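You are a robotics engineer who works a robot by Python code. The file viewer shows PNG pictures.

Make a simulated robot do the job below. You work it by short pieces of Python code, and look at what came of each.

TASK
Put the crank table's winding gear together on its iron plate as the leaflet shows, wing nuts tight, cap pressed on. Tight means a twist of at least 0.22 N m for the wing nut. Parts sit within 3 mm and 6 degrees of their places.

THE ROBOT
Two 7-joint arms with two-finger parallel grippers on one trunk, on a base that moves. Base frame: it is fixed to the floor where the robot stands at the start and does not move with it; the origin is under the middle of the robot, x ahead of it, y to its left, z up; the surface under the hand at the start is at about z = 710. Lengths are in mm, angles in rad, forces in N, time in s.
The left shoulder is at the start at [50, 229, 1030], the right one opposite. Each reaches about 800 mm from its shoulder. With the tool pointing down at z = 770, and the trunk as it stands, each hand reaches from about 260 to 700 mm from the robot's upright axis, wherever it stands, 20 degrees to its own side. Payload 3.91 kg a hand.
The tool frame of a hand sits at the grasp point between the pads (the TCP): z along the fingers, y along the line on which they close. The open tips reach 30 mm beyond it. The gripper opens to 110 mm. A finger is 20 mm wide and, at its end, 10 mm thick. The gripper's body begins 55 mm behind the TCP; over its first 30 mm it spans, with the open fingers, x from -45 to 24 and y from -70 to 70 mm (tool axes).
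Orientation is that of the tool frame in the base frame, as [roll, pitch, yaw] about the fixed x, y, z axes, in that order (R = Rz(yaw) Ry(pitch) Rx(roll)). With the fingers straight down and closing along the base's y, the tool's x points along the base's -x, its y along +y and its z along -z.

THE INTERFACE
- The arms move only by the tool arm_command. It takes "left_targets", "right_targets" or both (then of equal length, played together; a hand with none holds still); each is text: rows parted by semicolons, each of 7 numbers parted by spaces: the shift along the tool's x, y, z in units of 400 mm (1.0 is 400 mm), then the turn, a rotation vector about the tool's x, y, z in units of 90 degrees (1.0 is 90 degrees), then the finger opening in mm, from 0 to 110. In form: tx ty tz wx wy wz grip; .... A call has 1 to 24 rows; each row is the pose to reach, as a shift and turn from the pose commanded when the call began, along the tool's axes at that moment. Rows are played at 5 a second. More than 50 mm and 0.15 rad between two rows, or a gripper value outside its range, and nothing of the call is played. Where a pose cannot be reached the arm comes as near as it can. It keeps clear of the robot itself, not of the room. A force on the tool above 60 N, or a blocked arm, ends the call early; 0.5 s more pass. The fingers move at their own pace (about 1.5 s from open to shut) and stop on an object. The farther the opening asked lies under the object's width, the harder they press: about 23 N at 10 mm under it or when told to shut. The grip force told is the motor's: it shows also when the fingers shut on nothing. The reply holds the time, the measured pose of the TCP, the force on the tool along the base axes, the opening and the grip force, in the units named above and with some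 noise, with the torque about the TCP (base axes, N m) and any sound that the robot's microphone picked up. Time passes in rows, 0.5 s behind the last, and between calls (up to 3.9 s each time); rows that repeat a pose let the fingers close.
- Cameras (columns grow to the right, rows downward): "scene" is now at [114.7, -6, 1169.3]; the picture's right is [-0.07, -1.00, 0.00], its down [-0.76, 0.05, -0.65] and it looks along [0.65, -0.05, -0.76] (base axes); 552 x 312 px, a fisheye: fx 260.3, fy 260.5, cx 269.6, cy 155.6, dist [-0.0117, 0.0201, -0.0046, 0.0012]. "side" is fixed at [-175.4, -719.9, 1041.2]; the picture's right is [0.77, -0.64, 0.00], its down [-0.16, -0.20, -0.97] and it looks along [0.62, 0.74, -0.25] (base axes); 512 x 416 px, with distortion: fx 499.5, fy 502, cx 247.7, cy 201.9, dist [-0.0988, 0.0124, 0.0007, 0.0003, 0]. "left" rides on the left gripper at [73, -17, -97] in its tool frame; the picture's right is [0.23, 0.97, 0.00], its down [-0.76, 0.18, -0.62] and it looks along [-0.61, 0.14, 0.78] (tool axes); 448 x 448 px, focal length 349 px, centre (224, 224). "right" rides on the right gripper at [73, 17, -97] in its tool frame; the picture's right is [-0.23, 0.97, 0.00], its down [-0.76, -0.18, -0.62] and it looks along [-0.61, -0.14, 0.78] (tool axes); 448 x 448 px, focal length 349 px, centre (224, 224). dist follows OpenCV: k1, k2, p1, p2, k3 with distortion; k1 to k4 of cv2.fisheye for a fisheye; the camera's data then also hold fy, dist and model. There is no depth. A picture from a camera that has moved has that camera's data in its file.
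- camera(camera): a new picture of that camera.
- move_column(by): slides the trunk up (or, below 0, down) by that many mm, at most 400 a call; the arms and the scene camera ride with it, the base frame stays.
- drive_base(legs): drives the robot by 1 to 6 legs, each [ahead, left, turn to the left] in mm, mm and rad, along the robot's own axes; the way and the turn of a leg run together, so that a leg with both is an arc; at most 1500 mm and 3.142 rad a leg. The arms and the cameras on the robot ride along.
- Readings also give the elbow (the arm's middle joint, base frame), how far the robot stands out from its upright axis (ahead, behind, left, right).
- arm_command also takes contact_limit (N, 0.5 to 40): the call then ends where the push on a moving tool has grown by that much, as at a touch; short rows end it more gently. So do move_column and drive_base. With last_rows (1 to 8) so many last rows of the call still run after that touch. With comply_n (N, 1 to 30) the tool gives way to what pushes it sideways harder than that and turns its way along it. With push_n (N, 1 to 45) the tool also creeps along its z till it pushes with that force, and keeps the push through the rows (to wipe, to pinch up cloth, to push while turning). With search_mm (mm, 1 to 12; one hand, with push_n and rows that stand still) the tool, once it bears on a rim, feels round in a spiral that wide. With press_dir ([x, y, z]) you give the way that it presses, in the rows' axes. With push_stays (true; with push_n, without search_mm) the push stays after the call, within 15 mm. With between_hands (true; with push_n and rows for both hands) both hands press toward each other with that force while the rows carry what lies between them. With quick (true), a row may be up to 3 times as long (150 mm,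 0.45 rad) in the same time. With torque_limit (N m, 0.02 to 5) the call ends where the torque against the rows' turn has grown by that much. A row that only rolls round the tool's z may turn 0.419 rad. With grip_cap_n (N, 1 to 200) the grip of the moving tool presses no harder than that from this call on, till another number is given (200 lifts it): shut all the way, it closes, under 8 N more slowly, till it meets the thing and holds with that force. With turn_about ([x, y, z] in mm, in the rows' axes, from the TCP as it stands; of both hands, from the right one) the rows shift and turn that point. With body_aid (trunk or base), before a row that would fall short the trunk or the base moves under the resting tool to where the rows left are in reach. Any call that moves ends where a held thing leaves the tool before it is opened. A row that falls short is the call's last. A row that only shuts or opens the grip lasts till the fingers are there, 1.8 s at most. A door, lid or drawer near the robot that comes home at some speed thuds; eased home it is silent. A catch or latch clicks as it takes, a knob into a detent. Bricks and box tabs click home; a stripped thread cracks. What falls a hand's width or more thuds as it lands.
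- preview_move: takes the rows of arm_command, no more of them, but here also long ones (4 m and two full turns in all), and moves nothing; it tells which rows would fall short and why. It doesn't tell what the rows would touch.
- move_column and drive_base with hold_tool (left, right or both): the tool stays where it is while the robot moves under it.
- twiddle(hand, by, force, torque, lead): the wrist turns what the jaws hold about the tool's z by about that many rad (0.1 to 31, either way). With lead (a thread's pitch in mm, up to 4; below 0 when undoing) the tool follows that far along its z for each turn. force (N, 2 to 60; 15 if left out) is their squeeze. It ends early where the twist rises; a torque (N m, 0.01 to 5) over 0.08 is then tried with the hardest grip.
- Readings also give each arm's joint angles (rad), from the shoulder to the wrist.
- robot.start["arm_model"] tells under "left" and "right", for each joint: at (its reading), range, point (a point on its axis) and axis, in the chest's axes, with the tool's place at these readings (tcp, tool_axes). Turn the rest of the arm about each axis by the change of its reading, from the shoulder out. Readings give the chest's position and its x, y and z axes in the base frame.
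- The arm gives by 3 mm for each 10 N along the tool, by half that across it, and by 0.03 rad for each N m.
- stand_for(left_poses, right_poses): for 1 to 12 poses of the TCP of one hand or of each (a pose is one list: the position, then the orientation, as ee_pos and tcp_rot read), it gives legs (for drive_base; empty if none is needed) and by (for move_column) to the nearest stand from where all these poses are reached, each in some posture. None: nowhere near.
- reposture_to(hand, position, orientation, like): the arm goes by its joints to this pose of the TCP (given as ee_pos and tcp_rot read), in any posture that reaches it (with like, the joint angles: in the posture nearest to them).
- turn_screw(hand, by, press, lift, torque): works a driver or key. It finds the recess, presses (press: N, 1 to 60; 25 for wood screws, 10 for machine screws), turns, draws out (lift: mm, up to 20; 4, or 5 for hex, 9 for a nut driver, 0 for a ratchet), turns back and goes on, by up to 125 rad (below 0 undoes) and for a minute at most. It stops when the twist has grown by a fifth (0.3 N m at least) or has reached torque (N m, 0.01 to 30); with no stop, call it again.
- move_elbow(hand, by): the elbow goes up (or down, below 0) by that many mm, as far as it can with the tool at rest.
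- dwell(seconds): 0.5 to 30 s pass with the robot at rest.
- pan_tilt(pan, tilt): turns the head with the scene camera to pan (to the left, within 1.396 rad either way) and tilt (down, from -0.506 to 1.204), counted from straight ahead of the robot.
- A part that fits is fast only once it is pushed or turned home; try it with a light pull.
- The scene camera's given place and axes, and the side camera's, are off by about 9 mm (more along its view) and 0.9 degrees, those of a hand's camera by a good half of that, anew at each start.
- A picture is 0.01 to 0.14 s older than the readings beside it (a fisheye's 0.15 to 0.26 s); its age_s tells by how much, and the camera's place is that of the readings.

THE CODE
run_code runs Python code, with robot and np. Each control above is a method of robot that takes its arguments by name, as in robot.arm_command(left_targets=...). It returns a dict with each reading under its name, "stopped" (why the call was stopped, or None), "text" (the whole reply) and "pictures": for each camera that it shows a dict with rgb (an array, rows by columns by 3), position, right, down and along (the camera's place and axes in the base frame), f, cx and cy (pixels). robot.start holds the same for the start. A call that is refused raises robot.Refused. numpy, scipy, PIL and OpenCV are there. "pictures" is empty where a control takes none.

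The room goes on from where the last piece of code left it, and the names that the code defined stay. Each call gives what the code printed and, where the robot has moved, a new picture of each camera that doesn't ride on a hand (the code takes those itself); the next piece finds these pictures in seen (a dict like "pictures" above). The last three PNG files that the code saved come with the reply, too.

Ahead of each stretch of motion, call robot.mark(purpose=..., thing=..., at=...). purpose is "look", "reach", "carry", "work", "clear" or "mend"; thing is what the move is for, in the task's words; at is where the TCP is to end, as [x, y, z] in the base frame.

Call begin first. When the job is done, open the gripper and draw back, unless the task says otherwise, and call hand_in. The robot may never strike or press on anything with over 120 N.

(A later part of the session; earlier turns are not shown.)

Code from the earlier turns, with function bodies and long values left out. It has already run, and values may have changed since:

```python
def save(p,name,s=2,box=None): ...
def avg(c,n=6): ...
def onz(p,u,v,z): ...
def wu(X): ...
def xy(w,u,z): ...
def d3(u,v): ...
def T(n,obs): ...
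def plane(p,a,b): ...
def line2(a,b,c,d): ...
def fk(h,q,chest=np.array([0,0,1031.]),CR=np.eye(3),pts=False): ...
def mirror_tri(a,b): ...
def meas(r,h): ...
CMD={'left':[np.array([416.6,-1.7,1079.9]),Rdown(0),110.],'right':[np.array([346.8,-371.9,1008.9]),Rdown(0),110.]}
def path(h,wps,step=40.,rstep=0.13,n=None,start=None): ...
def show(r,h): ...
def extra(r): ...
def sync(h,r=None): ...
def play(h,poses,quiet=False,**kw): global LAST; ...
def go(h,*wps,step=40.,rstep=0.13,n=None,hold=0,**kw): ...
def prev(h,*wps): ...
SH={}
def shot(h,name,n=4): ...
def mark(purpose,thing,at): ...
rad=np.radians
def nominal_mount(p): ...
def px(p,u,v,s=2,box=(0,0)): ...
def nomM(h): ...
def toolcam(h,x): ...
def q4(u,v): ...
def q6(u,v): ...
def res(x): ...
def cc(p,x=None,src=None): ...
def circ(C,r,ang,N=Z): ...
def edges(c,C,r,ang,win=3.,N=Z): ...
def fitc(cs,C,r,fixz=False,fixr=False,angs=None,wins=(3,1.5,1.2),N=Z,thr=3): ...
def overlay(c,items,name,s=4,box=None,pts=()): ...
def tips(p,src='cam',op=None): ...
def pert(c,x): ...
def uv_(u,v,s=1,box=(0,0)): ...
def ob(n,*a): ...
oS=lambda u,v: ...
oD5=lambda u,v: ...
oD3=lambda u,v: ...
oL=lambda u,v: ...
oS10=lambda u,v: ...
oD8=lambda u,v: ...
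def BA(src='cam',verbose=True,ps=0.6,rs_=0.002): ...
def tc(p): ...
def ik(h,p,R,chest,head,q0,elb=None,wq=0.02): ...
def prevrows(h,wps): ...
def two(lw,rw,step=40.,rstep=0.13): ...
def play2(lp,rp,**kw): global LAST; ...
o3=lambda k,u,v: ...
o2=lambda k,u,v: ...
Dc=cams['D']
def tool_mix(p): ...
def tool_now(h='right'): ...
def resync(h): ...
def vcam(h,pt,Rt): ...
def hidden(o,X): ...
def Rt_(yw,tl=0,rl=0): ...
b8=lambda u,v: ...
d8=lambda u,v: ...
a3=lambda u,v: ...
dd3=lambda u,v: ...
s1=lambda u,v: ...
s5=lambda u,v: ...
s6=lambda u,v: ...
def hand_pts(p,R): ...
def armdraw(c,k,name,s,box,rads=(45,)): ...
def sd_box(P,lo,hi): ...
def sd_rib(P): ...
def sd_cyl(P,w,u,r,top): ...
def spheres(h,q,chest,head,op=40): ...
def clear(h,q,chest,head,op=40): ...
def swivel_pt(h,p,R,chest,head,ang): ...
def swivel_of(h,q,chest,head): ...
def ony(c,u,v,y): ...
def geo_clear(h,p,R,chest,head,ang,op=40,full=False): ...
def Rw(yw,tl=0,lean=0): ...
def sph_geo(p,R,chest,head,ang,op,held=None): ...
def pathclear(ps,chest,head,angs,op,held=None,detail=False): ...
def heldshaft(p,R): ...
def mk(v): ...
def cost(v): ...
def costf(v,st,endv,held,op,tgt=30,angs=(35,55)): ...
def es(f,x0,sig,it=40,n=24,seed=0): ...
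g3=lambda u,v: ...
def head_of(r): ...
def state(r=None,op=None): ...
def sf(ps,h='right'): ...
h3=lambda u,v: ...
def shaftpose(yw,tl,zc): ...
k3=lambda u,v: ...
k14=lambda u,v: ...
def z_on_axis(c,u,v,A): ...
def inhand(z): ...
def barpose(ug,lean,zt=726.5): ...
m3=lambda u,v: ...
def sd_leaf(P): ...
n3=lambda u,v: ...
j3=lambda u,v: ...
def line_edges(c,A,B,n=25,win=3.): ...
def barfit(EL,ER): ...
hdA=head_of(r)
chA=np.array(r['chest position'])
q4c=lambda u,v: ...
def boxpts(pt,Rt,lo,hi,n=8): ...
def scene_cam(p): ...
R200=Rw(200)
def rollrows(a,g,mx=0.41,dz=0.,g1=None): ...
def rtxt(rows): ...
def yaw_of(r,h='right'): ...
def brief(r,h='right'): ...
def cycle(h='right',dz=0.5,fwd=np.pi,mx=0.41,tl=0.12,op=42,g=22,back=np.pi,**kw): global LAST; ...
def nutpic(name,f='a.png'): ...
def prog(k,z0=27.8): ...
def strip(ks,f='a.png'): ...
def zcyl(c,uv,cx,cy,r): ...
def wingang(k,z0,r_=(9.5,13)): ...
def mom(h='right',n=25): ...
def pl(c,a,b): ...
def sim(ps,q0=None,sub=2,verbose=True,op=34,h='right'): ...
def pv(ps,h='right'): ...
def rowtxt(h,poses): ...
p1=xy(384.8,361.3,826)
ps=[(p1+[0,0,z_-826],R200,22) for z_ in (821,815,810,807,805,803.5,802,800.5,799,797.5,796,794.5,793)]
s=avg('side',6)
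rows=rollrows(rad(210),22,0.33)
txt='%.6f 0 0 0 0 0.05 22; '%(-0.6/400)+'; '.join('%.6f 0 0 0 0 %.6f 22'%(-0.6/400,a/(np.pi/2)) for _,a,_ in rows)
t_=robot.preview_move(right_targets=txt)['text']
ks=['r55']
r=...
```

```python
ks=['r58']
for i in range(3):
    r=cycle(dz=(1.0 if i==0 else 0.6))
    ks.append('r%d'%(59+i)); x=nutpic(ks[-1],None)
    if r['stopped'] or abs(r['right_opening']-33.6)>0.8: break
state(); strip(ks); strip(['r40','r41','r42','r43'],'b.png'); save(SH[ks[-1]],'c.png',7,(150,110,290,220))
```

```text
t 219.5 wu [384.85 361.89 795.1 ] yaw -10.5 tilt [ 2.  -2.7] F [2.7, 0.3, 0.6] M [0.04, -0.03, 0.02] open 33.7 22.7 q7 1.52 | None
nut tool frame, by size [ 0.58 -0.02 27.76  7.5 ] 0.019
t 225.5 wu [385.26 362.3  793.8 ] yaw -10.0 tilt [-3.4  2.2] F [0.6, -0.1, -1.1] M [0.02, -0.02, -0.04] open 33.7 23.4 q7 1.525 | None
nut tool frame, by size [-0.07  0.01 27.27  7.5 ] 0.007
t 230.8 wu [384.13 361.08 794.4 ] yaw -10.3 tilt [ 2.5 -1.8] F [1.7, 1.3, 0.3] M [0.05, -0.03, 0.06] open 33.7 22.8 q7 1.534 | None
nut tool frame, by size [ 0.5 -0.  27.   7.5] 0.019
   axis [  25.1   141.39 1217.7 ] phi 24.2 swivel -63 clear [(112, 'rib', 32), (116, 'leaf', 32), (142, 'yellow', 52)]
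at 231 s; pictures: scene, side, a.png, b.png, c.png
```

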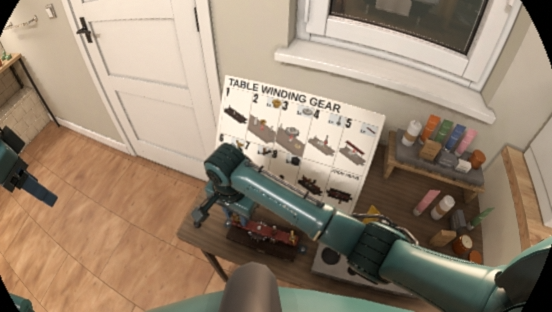

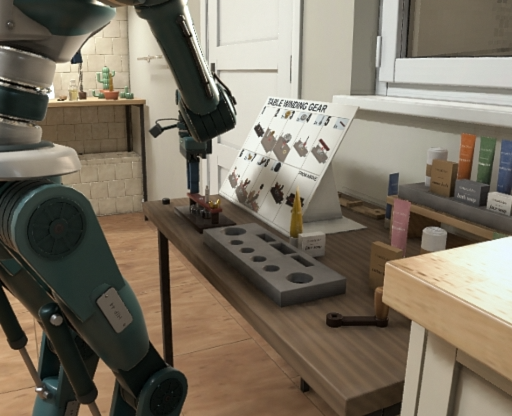

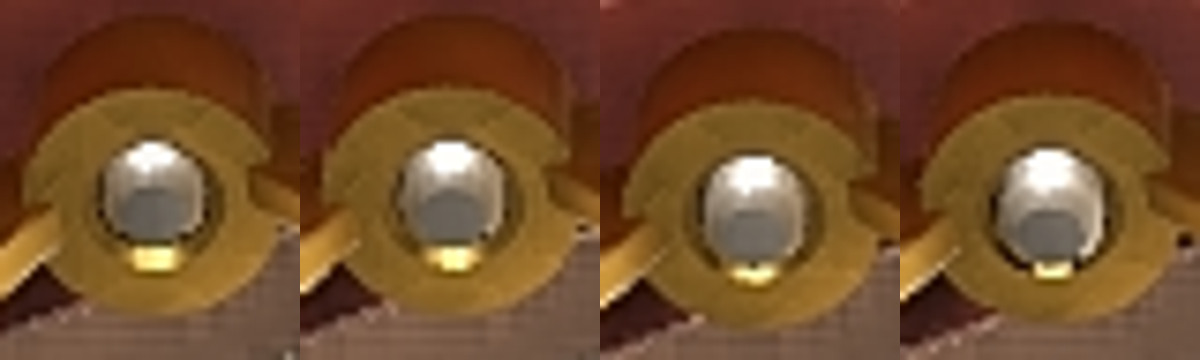

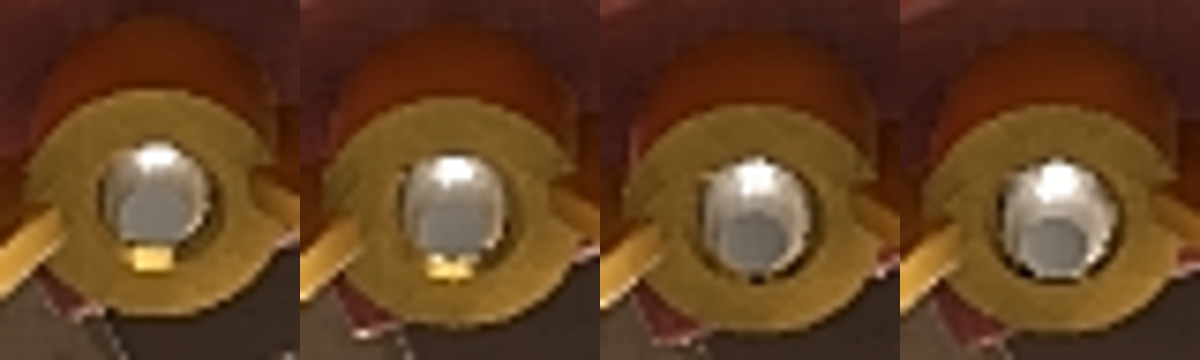

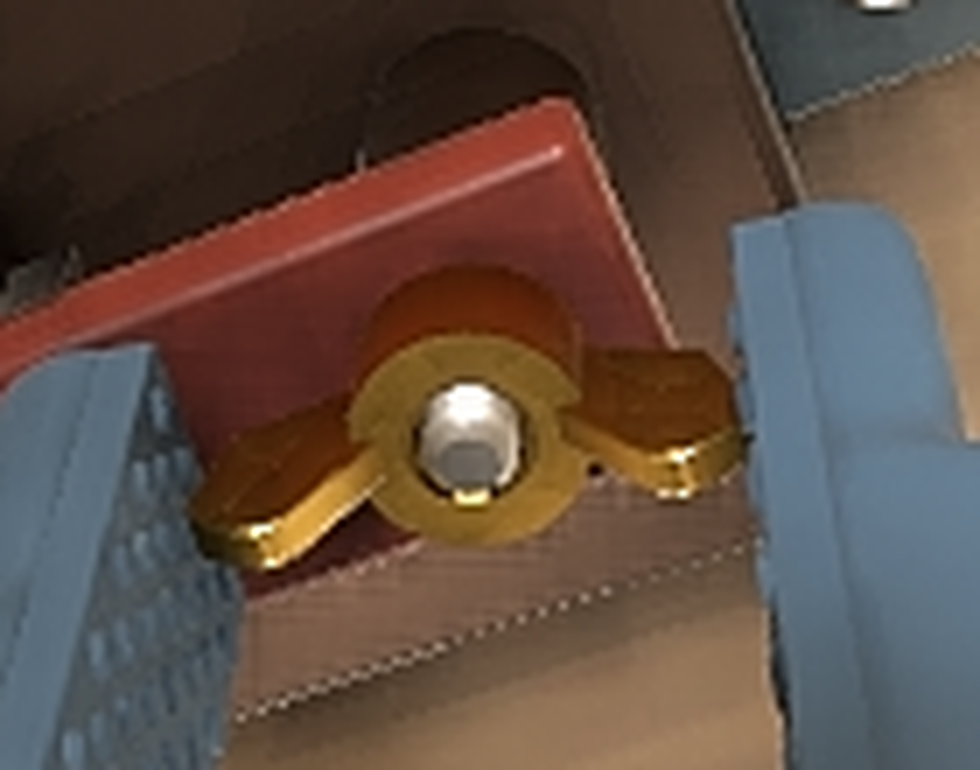

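```python
B=rad(244)
rows=[(0,0,42),(0.7,-0.14,42)]+[(0.7,-0.14-a,42) for _,a,_ in rollrows(B-0.14,42,0.415)]+[(0.7,-B,2)]
txt='; '.join('%.6f 0 %.6f 0 0 %.6f %.2f'%((0.4/400 if dz else 0),dz/400,a/(np.pi/2),g) for dz,a,g in rows)
t_=robot.preview_move(right_targets=txt)['text']; print(t_[:300]); assert 'every row is in reach' in t_
r=robot.arm_command(right_targets=txt); LAST=r; brief(r)
nutpic('r62','a.png')
if 12.5<r['right_opening']<16:
    st=[0.18,0.3,0.33,0.33,0.33,0.3,0.26,0.22,0.18,0.15]+[0.12]*14
    r=robot.arm_command(right_targets=rtxt([(0,a,2) for a in np.cumsum(st)]),torque_limit=0.34); LAST=r; brief(r)
    nutpic('r63','b.png')
```

```text
every row is in reach
t 234.7 wu [384.48 360.14 792.4 ] yaw -125.8 tilt [ 0.8 -4. ] F [1.5, -0.5, -0.2] M [-0.03, -0.01, 0.01] open 14.1 22.8 q7 -2.375 | None
nut tool frame, by size [-0.06 -0.   26.72  7.5 ] 0.048
t 242.7 wu [384.69 360.5  792.2 ] yaw 8.3 tilt [ 2.8 -1.9] F [0.6, -0.3, 0.1] M [-0.04, 0.0, -0.04] open 14.1 22.8 q7 1.26 | stopped in row 22 (right hand): the torque grew by the amount asked; the commanded pose is now the measured one
nut tool frame, by size [-0.2   0.05 26.31  7.5 ] 0.023
at 243 s; pictures: scene, side, a.png, b.png
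```

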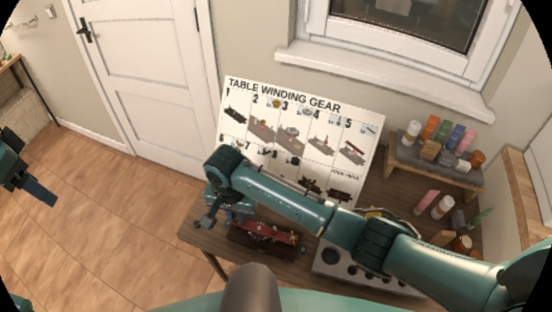

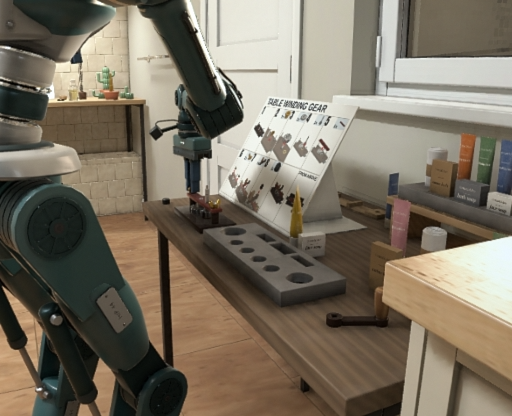

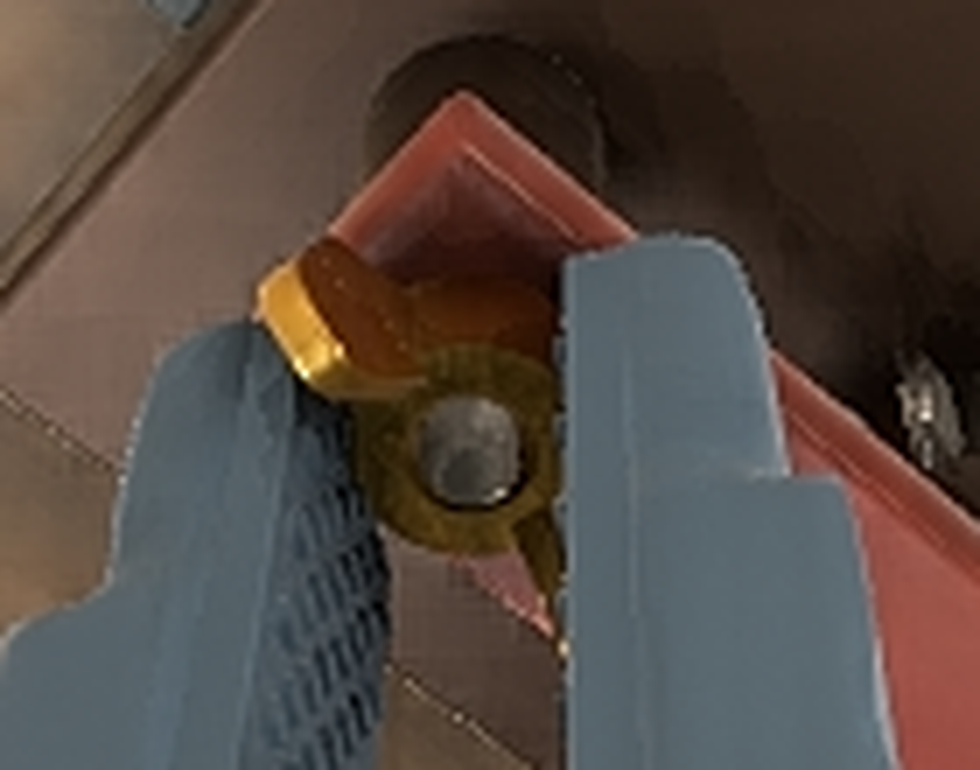

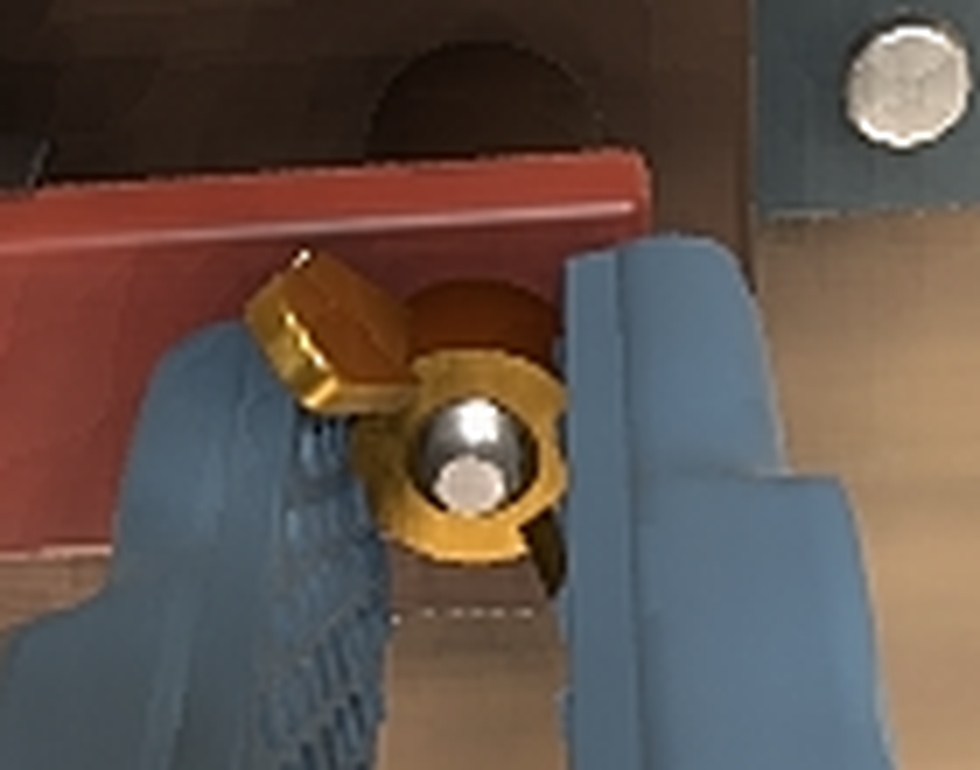

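```python
save(SH['r1'],'a.png',8,(175,100,280,225))
save(SH['r2'],'b.png',9,(150,175,260,295))
sd=dict(Dc); sd['rgb']=avg('side',8)['rgb']; save(sd,'c.png',12,(315,278,400,338))
import os; print([f for f in os.listdir('.') if f.endswith('.png')])
```

```text
['a.png', 'c.png', 'b.png']
at 243 s; pictures: a.png, b.png, c.png
```

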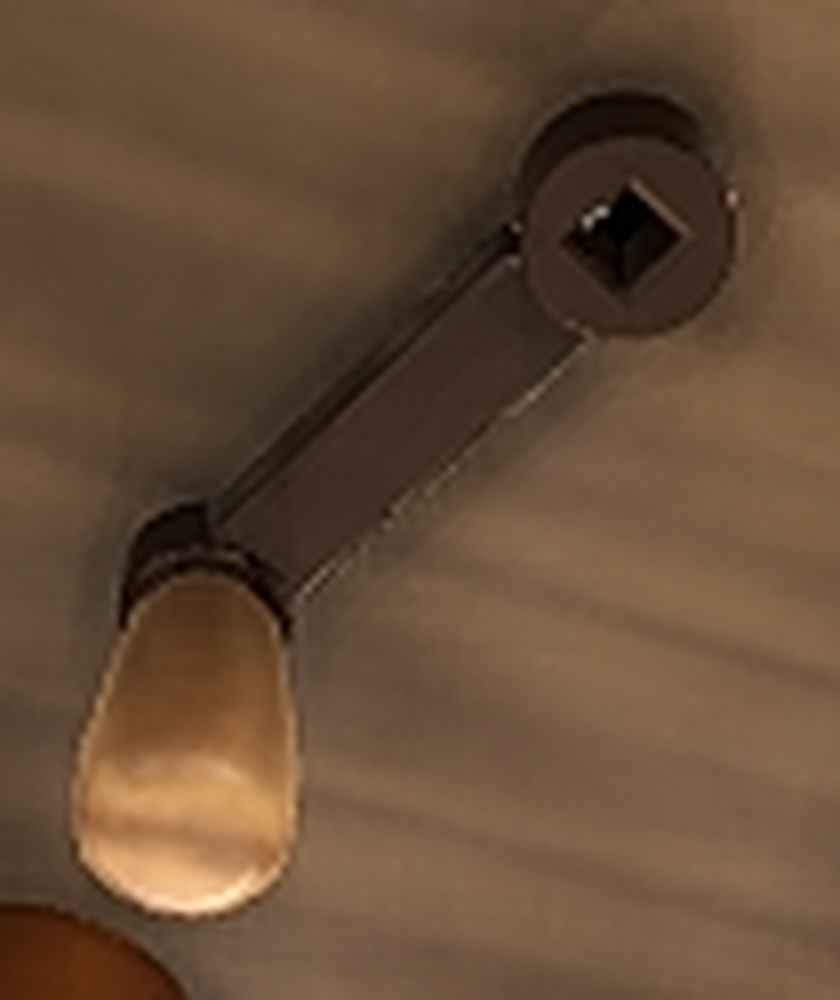

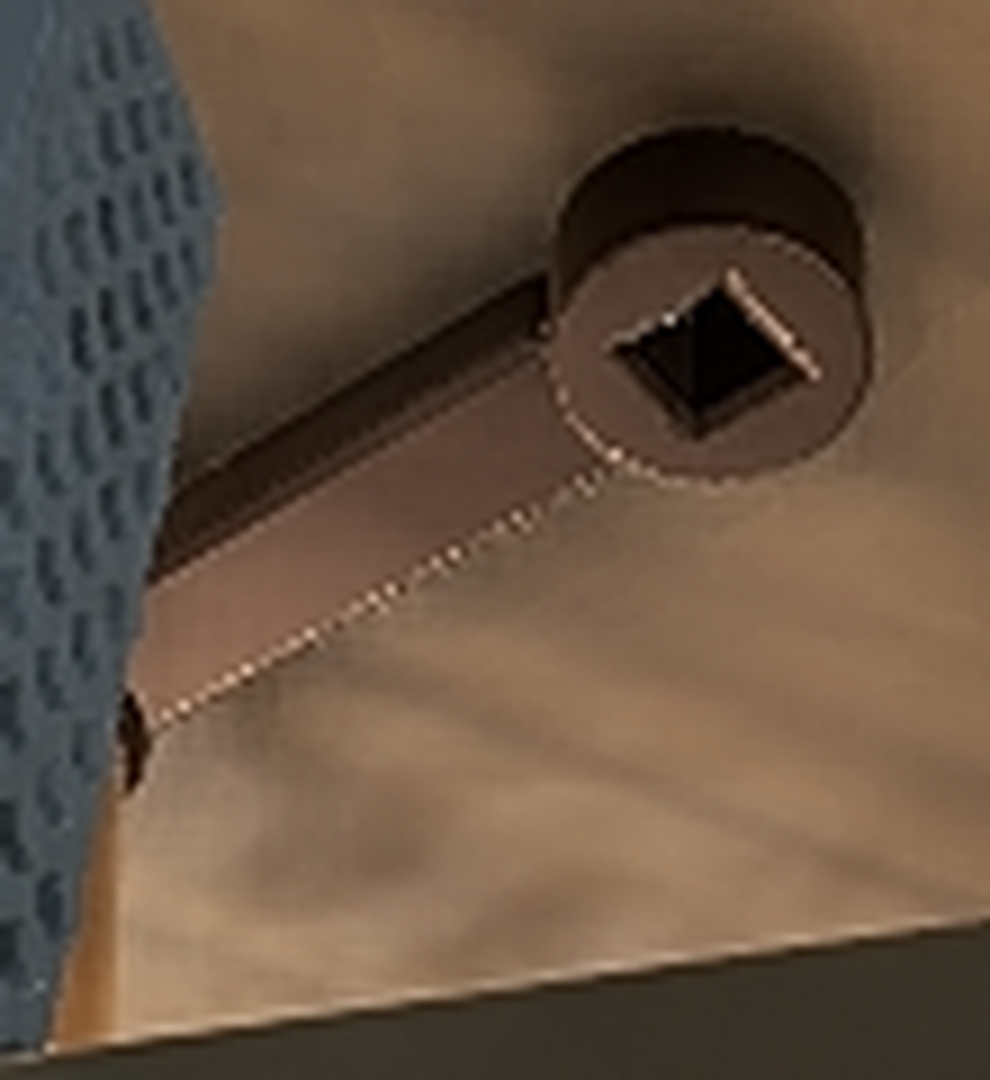

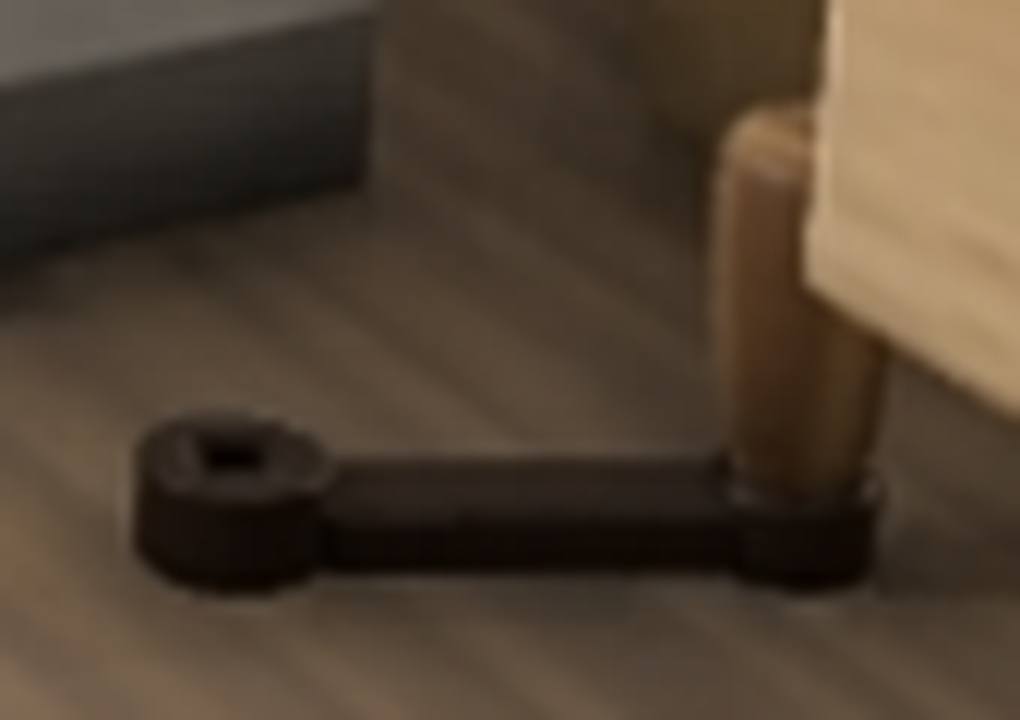

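```python
c=cc('r1'); b1=(175,100); c2_=cc('r2'); b2=(150,175)
hubc=onz(c,*uv_(626,236,8,b1),721.3); print('hub r1',wu(hubc),'r2',wu(onz(c2_,*uv_(712,354,9,b2),721.3)))
for cam,s_,b_,Ls in ((c,8,b1,[((505,262),(222,528)),((590,340),(298,600))]),(c2_,9,b2,[((535,352),(155,592)),((610,472),(155,722))])):
    for a,b in Ls:
        A_=wu(onz(cam,*uv_(*a,s_,b_),718)); B_=wu(onz(cam,*uv_(*b,s_,b_),718)); d=B_-A_; print(A_,B_,np.degrees(np.arctan2(d[1],d[0])))
resync('right'); p0,R0=CMD['right'][0].copy(),CMD['right'][1].copy(); CMD['right'][2]=2
```

```text
hub r1 [ 371.62 -242.16  721.3 ] r2 [ 372.4  -242.21  721.3 ]
[ 379.25 -252.29  718.  ] [ 417.66 -271.89  718.  ] -27.03468746313479
[ 384.76 -241.09  718.  ] [ 423.89 -261.47  718.  ] -27.511026893577938
[ 379.98 -251.89  718.  ] [ 412.37 -267.15  718.  ] -25.21259776884347
[ 387.14 -242.66  718.  ] [ 424.62 -262.44  718.  ] -27.81406614287724
at 243 s; pictures: none, as the robot has not moved
```

```python
RC=Rw(-27); gC=xy(392.5,-252.6,0)
def outpath(ww,zz,ym):
    wps=[(p0+[0,0,40],R0,32),(xy(380,270,850),Rw(4),32),(xy(ww,-40,zz),Rw(ym),32),(xy(388,-235,800),Rw(-26),32),(gC+[0,0,783],RC,32)]
    return path('right',wps,step=42,rstep=0.14,start=[p0,R0,28])
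def backpath(ww,zz,ym,start):
    wps=[(start[0]+[0,0,45],RC,2),(xy(ww,-90,zz),Rw(ym),2),(xy(360,180,852),Rw(135),2),(xy(360.5,263.2,845),Rw(182),2)]
    return pathq('right',wps,step=38,rstep=0.25,n=20,start=start)
sv=[CMD['right'][0].copy(),CMD['right'][1].copy(),2]
for ww,zz,ym in [(365,835,-15),(350,830,-10),(350,830,-27)]:
    CMD['right']=list(sv)
    ps=outpath(ww,zz,ym); qs=sim(ps,verbose=False)
    print('out',ww,zz,ym,len(ps),np.round(qs[-1],2),np.abs(np.diff(qs,axis=0))[:,:6].max().round(2),round(swivel_of('right',qs[-1],chA,hdA)),min(clear('right',q,chA,hdA,34)[0] for q in qs),pv(ps)[:150])
    st_=[gC+[0,0,742],RC,2]; CMD['right']=[gC+[0,0,783],RC,2]; q1_=sim([(st_[0],RC,2)],qs[-1],sub=4,verbose=False)[-1]; CMD['right']=st_
    for w2,z2,y2 in [(350,825,-10),(350,825,10),(335,820,0)]:
        pb=backpath(w2,z2,y2,st_); qb=sim(pb,q1_,verbose=False)
        print('    back',w2,z2,y2,len(pb),np.round(qb[-1],2),np.abs(np.diff(qb,axis=0))[:,:6].max().round(2),np.round(np.min(qb,0)[0],2),min(clear('right',q,chA,hdA,34)[0] for q in qb))
CMD['right']=list(sv)
```

```text
out 365 835 -15 19 [-0.79  1.89 -0.57  1.88  1.15 -0.2   1.6 ] 0.39 76 (61, 'buds', 8) every row is in reach
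    back 350 825 -10 20 [ 0.84  0.34 -1.36  1.79  0.89 -1.65 -1.4 ] 0.29 -0.84 (44, 'buds', 8)
    back 350 825 10 20 [ 0.8   0.33 -1.31  1.79  0.86 -1.68 -1.43] 0.32 -0.85 (43, 'buds', 8)
    back 335 820 0 20 [ 0.83  0.34 -1.35  1.79  0.88 -1.66 -1.41] 0.26 -0.84 (43, 'buds', 8)
out 350 830 -10 19 [-0.69  1.84 -0.63  1.88  1.2  -0.25  1.5 ] 0.3 73 (61, 'buds', 8) every row is in reach
    back 350 825 -10 20 [ 0.85  0.34 -1.37  1.79  0.9  -1.64 -1.4 ] 0.27 -0.7 (44, 'buds', 8)
    back 350 825 10 20 [ 0.81  0.33 -1.33  1.79  0.87 -1.67 -1.42] 0.26 -0.7 (43, 'buds', 8)
    back 335 820 0 20 [ 0.84  0.34 -1.36  1.79  0.89 -1.65 -1.4 ] 0.25 -0.7 (43, 'buds', 8)
out 350 830 -27 19 [-1.11  1.03  0.48  1.88  1.08 -1.03  0.93] 0.29 14 (61, 'buds', 8) every row is in reach
    back 350 825 -10 20 [ 0.79  0.33 -1.3   1.79  0.85 -1.69 -1.44] 0.23 -1.14 (44, 'buds', 8)
    back 350 825 10 20 [ 0.77  0.32 -1.27  1.79  0.83 -1.71 -1.45] 0.25 -1.14 (43, 'buds', 8)
    back 335 820 0 20 [ 0.77  0.32 -1.28  1.79  0.83 -1.71 -1.45] 0.21 -1.14 (43, 'buds', 8)
at 243 s; pictures: scene, side
```

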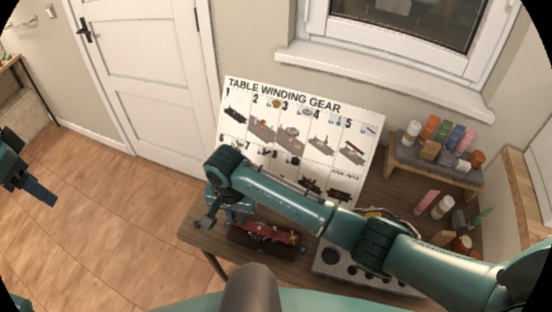

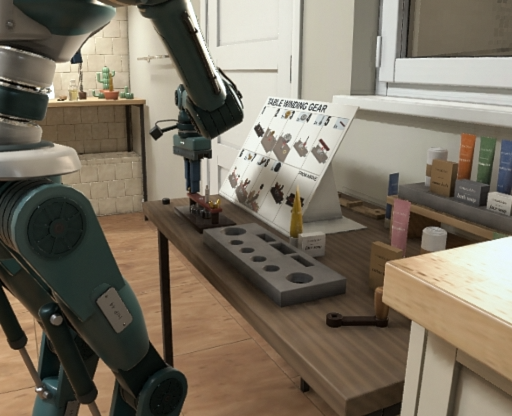

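```python
ps=outpath(352,830,-4); qs=sim(ps,verbose=False); print(len(ps),np.round(qs[-1],2),np.abs(np.diff(qs,axis=0))[:,:6].max().round(2),[tuple(int(v) for v in wu(p_[0])) for p_ in ps[:6]])
assert qs[-1][0]>-0.85
mark('clear','wing nut',p0+[0,0,40])
mark('reach','crank',gC+[0,0,742])
r=play('right',[(p0,R0,28)]+ps); state()
p=shot('right','r64',6); save(p,'a.png',2)
s=avg('scene',8); save(s,'b.png',6,(205,70,395,230))
```

```text
19 [-0.58  1.81 -0.7   1.88  1.23 -0.29  1.44] 0.28 [(384, 360, 811), (384, 359, 835), (382, 326, 845), (380, 278, 849), (377, 239, 849), (372, 201, 848)]
t 247.4 stopped None | pos [ 316.9 -342.5  782.9] wu [ 392.56 -252.25  782.9 ] err [ 0.15  0.33 -0.1 ] rot err [ 3.4 -1.6  0.7] | F [0.0, -0.6, -0.3] M [-0.01, -0.05, -0.05] open 32.1 grip 0.0 | q [-0.319, 1.759, -0.897, 1.88, 1.25, -0.36, 1.358] elbow wu [ 317.51 -316.69 1254.9 ] chest [59.5, 130.4, 1218.1]
   >> right joints allow a turn about the tool's z of: [1.571, -6.283]
   >> stops so far: 3
   axis [  24.96  141.14 1218.1 ] phi 24.2 swivel 64 clear [(60, 'buds', 8), (98, 'counter', 1), (129, 'white', 8)]
at 247 s; pictures: scene, side, a.png, b.png
```

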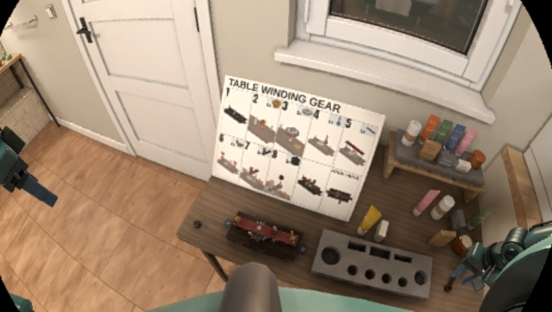

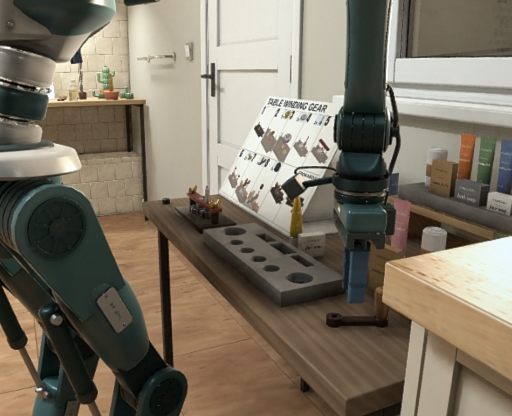

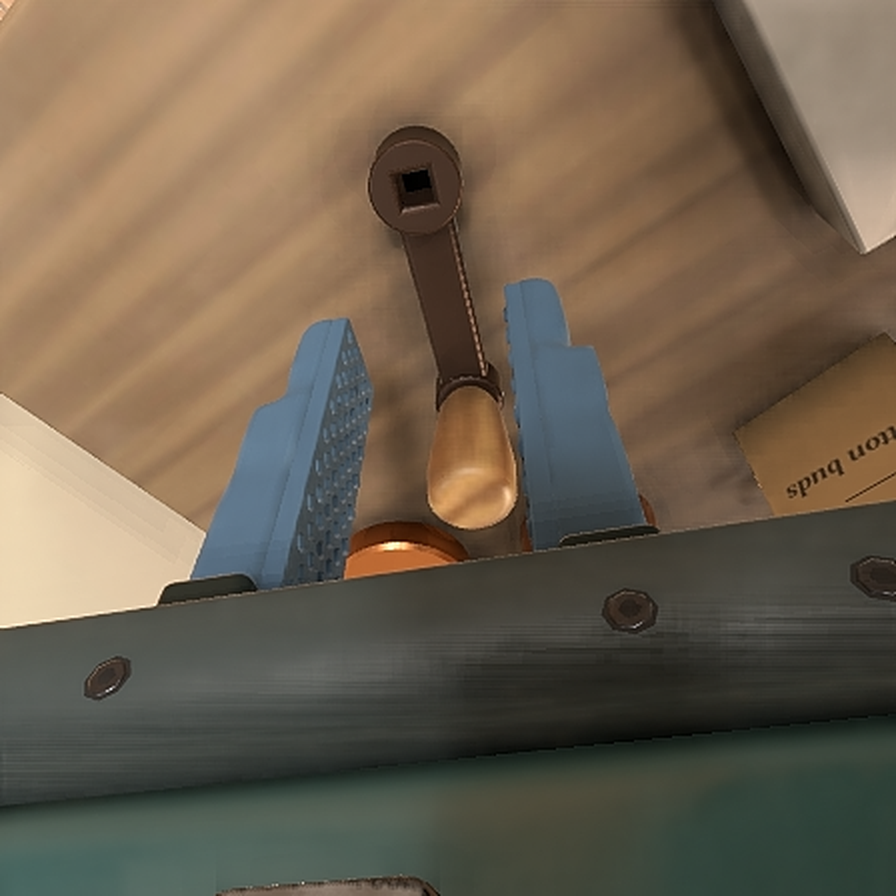

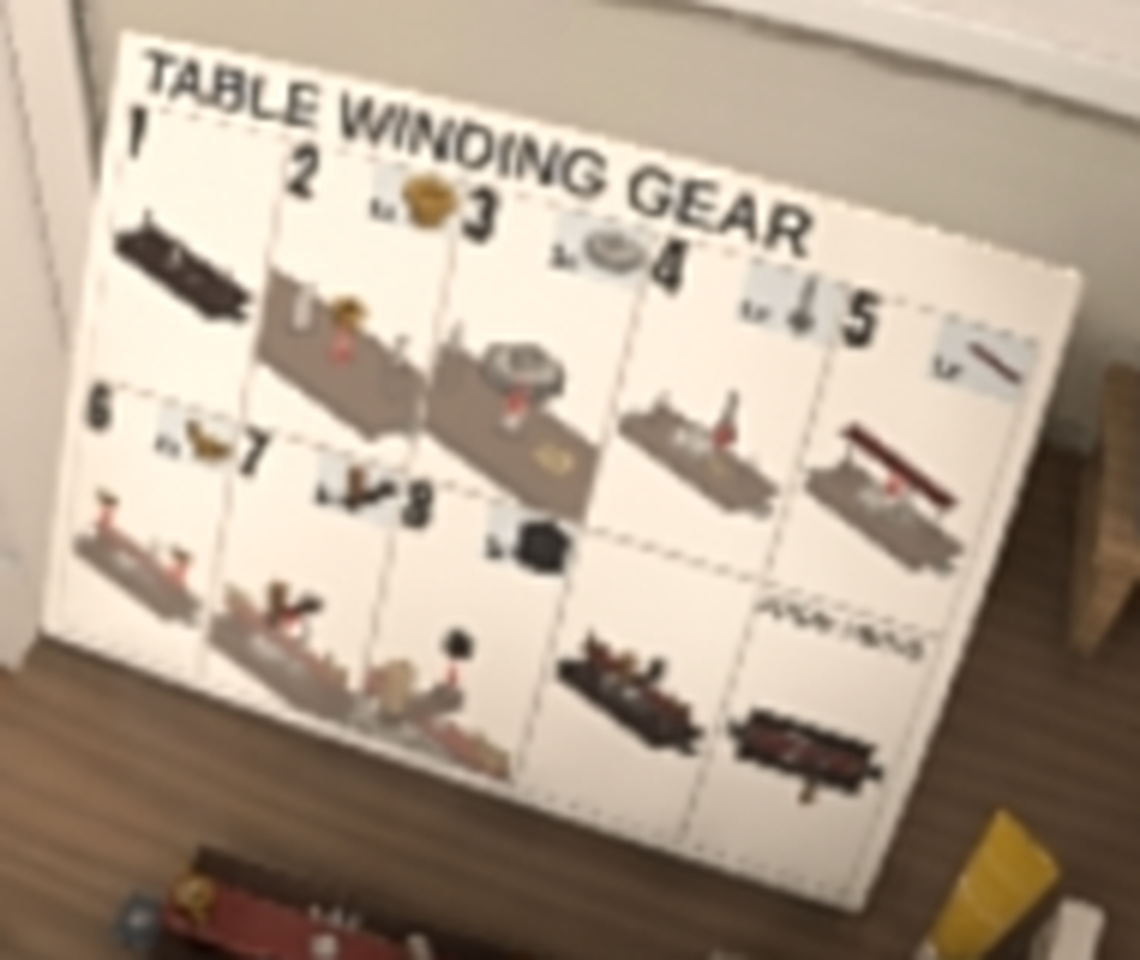

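```python
ct=tc('r64'); pt,Rt=tool_mix(SH['r64']); zt=pt[2]-721.3
CANG=[np.linspace(0,2*np.pi,60,endpoint=False)]
xh,e=fitc([ct],[23,0,zt],11,fixz=True,wins=(3,1.5,1.0),thr=2); print('hub',xh,e)
overlay(ct,[xh],'a.png',12,(175,55,245,135))
save(SH['r64'],'b.png',7,(180,100,270,220))
```

```text
hub [22.65 -0.34 61.61 10.9 ] 0.09354833472073039
at 247 s; pictures: a.png, b.png
```

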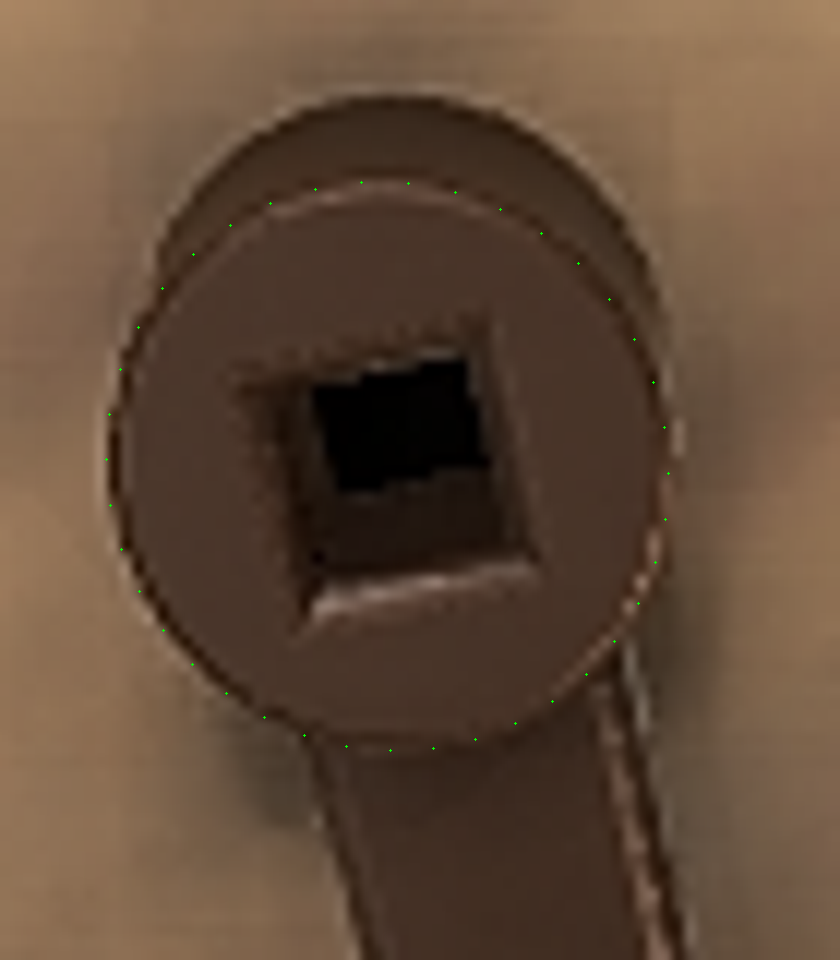

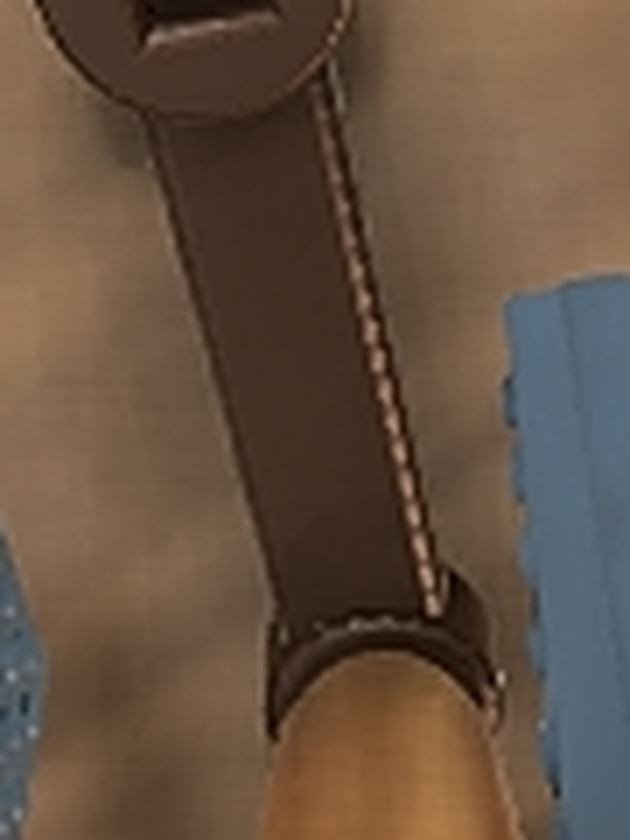

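```python
E=line_edges(ct,uv_(150,140,7,(180,100)),uv_(272,590,7,(180,100)),25,2.); X=np.array([onz(ct,*e_,zt+4) for e_ in E]); k=np.polyfit(X[:,0],X[:,1],1); print('left edge slope deg',np.degrees(np.arctan(k[0])),'y0',k[1])
for uv in [(232,380),(488,310),(545,575),(300,635)]: print(onz(ct,*uv_(*uv,12,(175,55)),zt))
for uv in [(275,388),(520,548),(310,592)]: print(onz(ct,*uv_(*uv,12,(175,55)),zt+1))
tg=CMD['right'][0]+RC@np.array([0,-0.2,0]); tg[2]=742.0
r=go('right',(tg,RC,26),step=14,contact_limit=5)
p=shot('right','r65',5); save(p,'a.png',4,(140,70,310,280))
ct=tc('r65'); pt,Rt=tool_mix(SH['r65']); xh,e=fitc([ct],[22.6,0,pt[2]-721.3],10.9,fixr=True,wins=(3,1.5,1.0),thr=2); print('hub by size',xh,e,'tcp z',pt[2])
```

```text
left edge slope deg -0.12712422626660777 y0 -6.964480069997917
[27.54 -5.24 61.61]
[27.94  4.93 61.61]
[17.66  4.78 61.61]
[17.43 -5.28 61.61]
[26.61 -3.86 62.61]
[18.57  3.96 62.61]
[18.67 -4.59 62.61]
t 249.5 stopped None | pos [ 316.9 -342.1  741.8] wu [ 392.46 -251.86  741.8 ] err [ 0.28  0.88 -0.2 ] rot err [ 3.4 -1.6  0.7] | F [-0.1, 0.1, -0.1] M [-0.02, -0.03, -0.02] open 26.0 grip 0.0 | q [-0.314, 1.6, -0.867, 1.763, 1.197, -0.415, 1.316] elbow wu [ 302.48 -327.29 1210.  ] chest [59.5, 130.4, 1218.1]
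   >> right joints allow a turn about the tool's z of: [1.571, -4.538]
   >> stops so far: 3
hub by size [22.54  0.45 20.08 10.9 ] 0.11753819765701608 tcp z 741.7484716884176
at 250 s; pictures: scene, side, a.png
```

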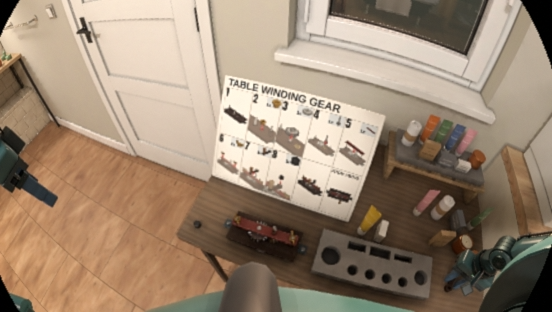

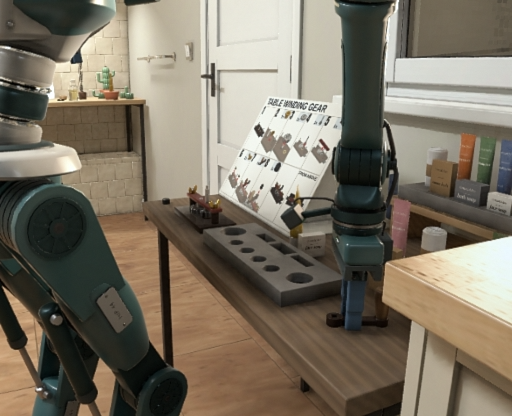

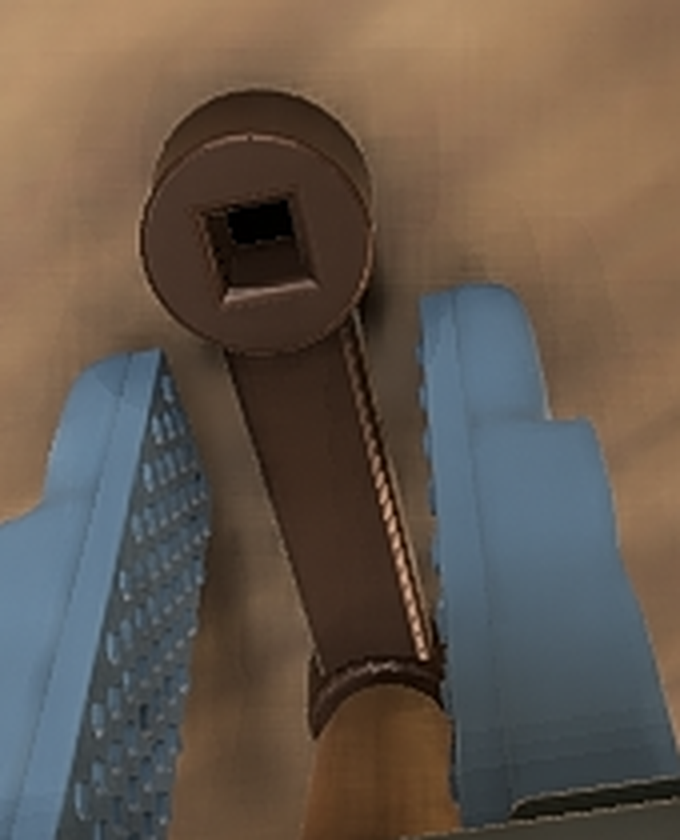

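```python
p0=CMD['right'][0].copy()
r=play('right',[(p0,RC,0)])
p=shot('right','r66',5); ct=tc('r66'); pt,Rt=tool_mix(SH['r66'])
xh,e=fitc([ct],[22.6,0,20.2],10.9,fixr=True,wins=(2,1.2,1.0),thr=2); print('hub by size',xh,e,'tcp z',pt[2])
overlay(ct,[xh],'a.png',4,(140,70,310,280))
# the shaft's square, from the pictures taken over the studs
save(SH['r53'],'b.png',14,(378,135,440,205)); save(SH['r35'],'c.png',14,(90,105,150,172))
```

```text
t 250.3 stopped None | pos [ 317.  -342.2  741.6] wu [ 392.58 -251.93  741.6 ] err [ 0.38  0.78 -0.4 ] rot err [ 3.4 -1.6  0.7] | F [0.3, -0.8, 0.3] M [-0.02, -0.01, -0.01] open 13.7 grip 22.7 | q [-0.314, 1.6, -0.867, 1.763, 1.197, -0.415, 1.316] elbow wu [ 302.48 -327.29 1210.  ] chest [59.5, 130.4, 1218.1]
   >> right joints allow a turn about the tool's z of: [1.571, -4.538]
   >> stops so far: 3
hub by size [22.74  0.11 19.67 10.9 ] 0.08995037075991427 tcp z 741.5769845963964
at 250 s; pictures: scene, side, a.png, b.png, c.png
```

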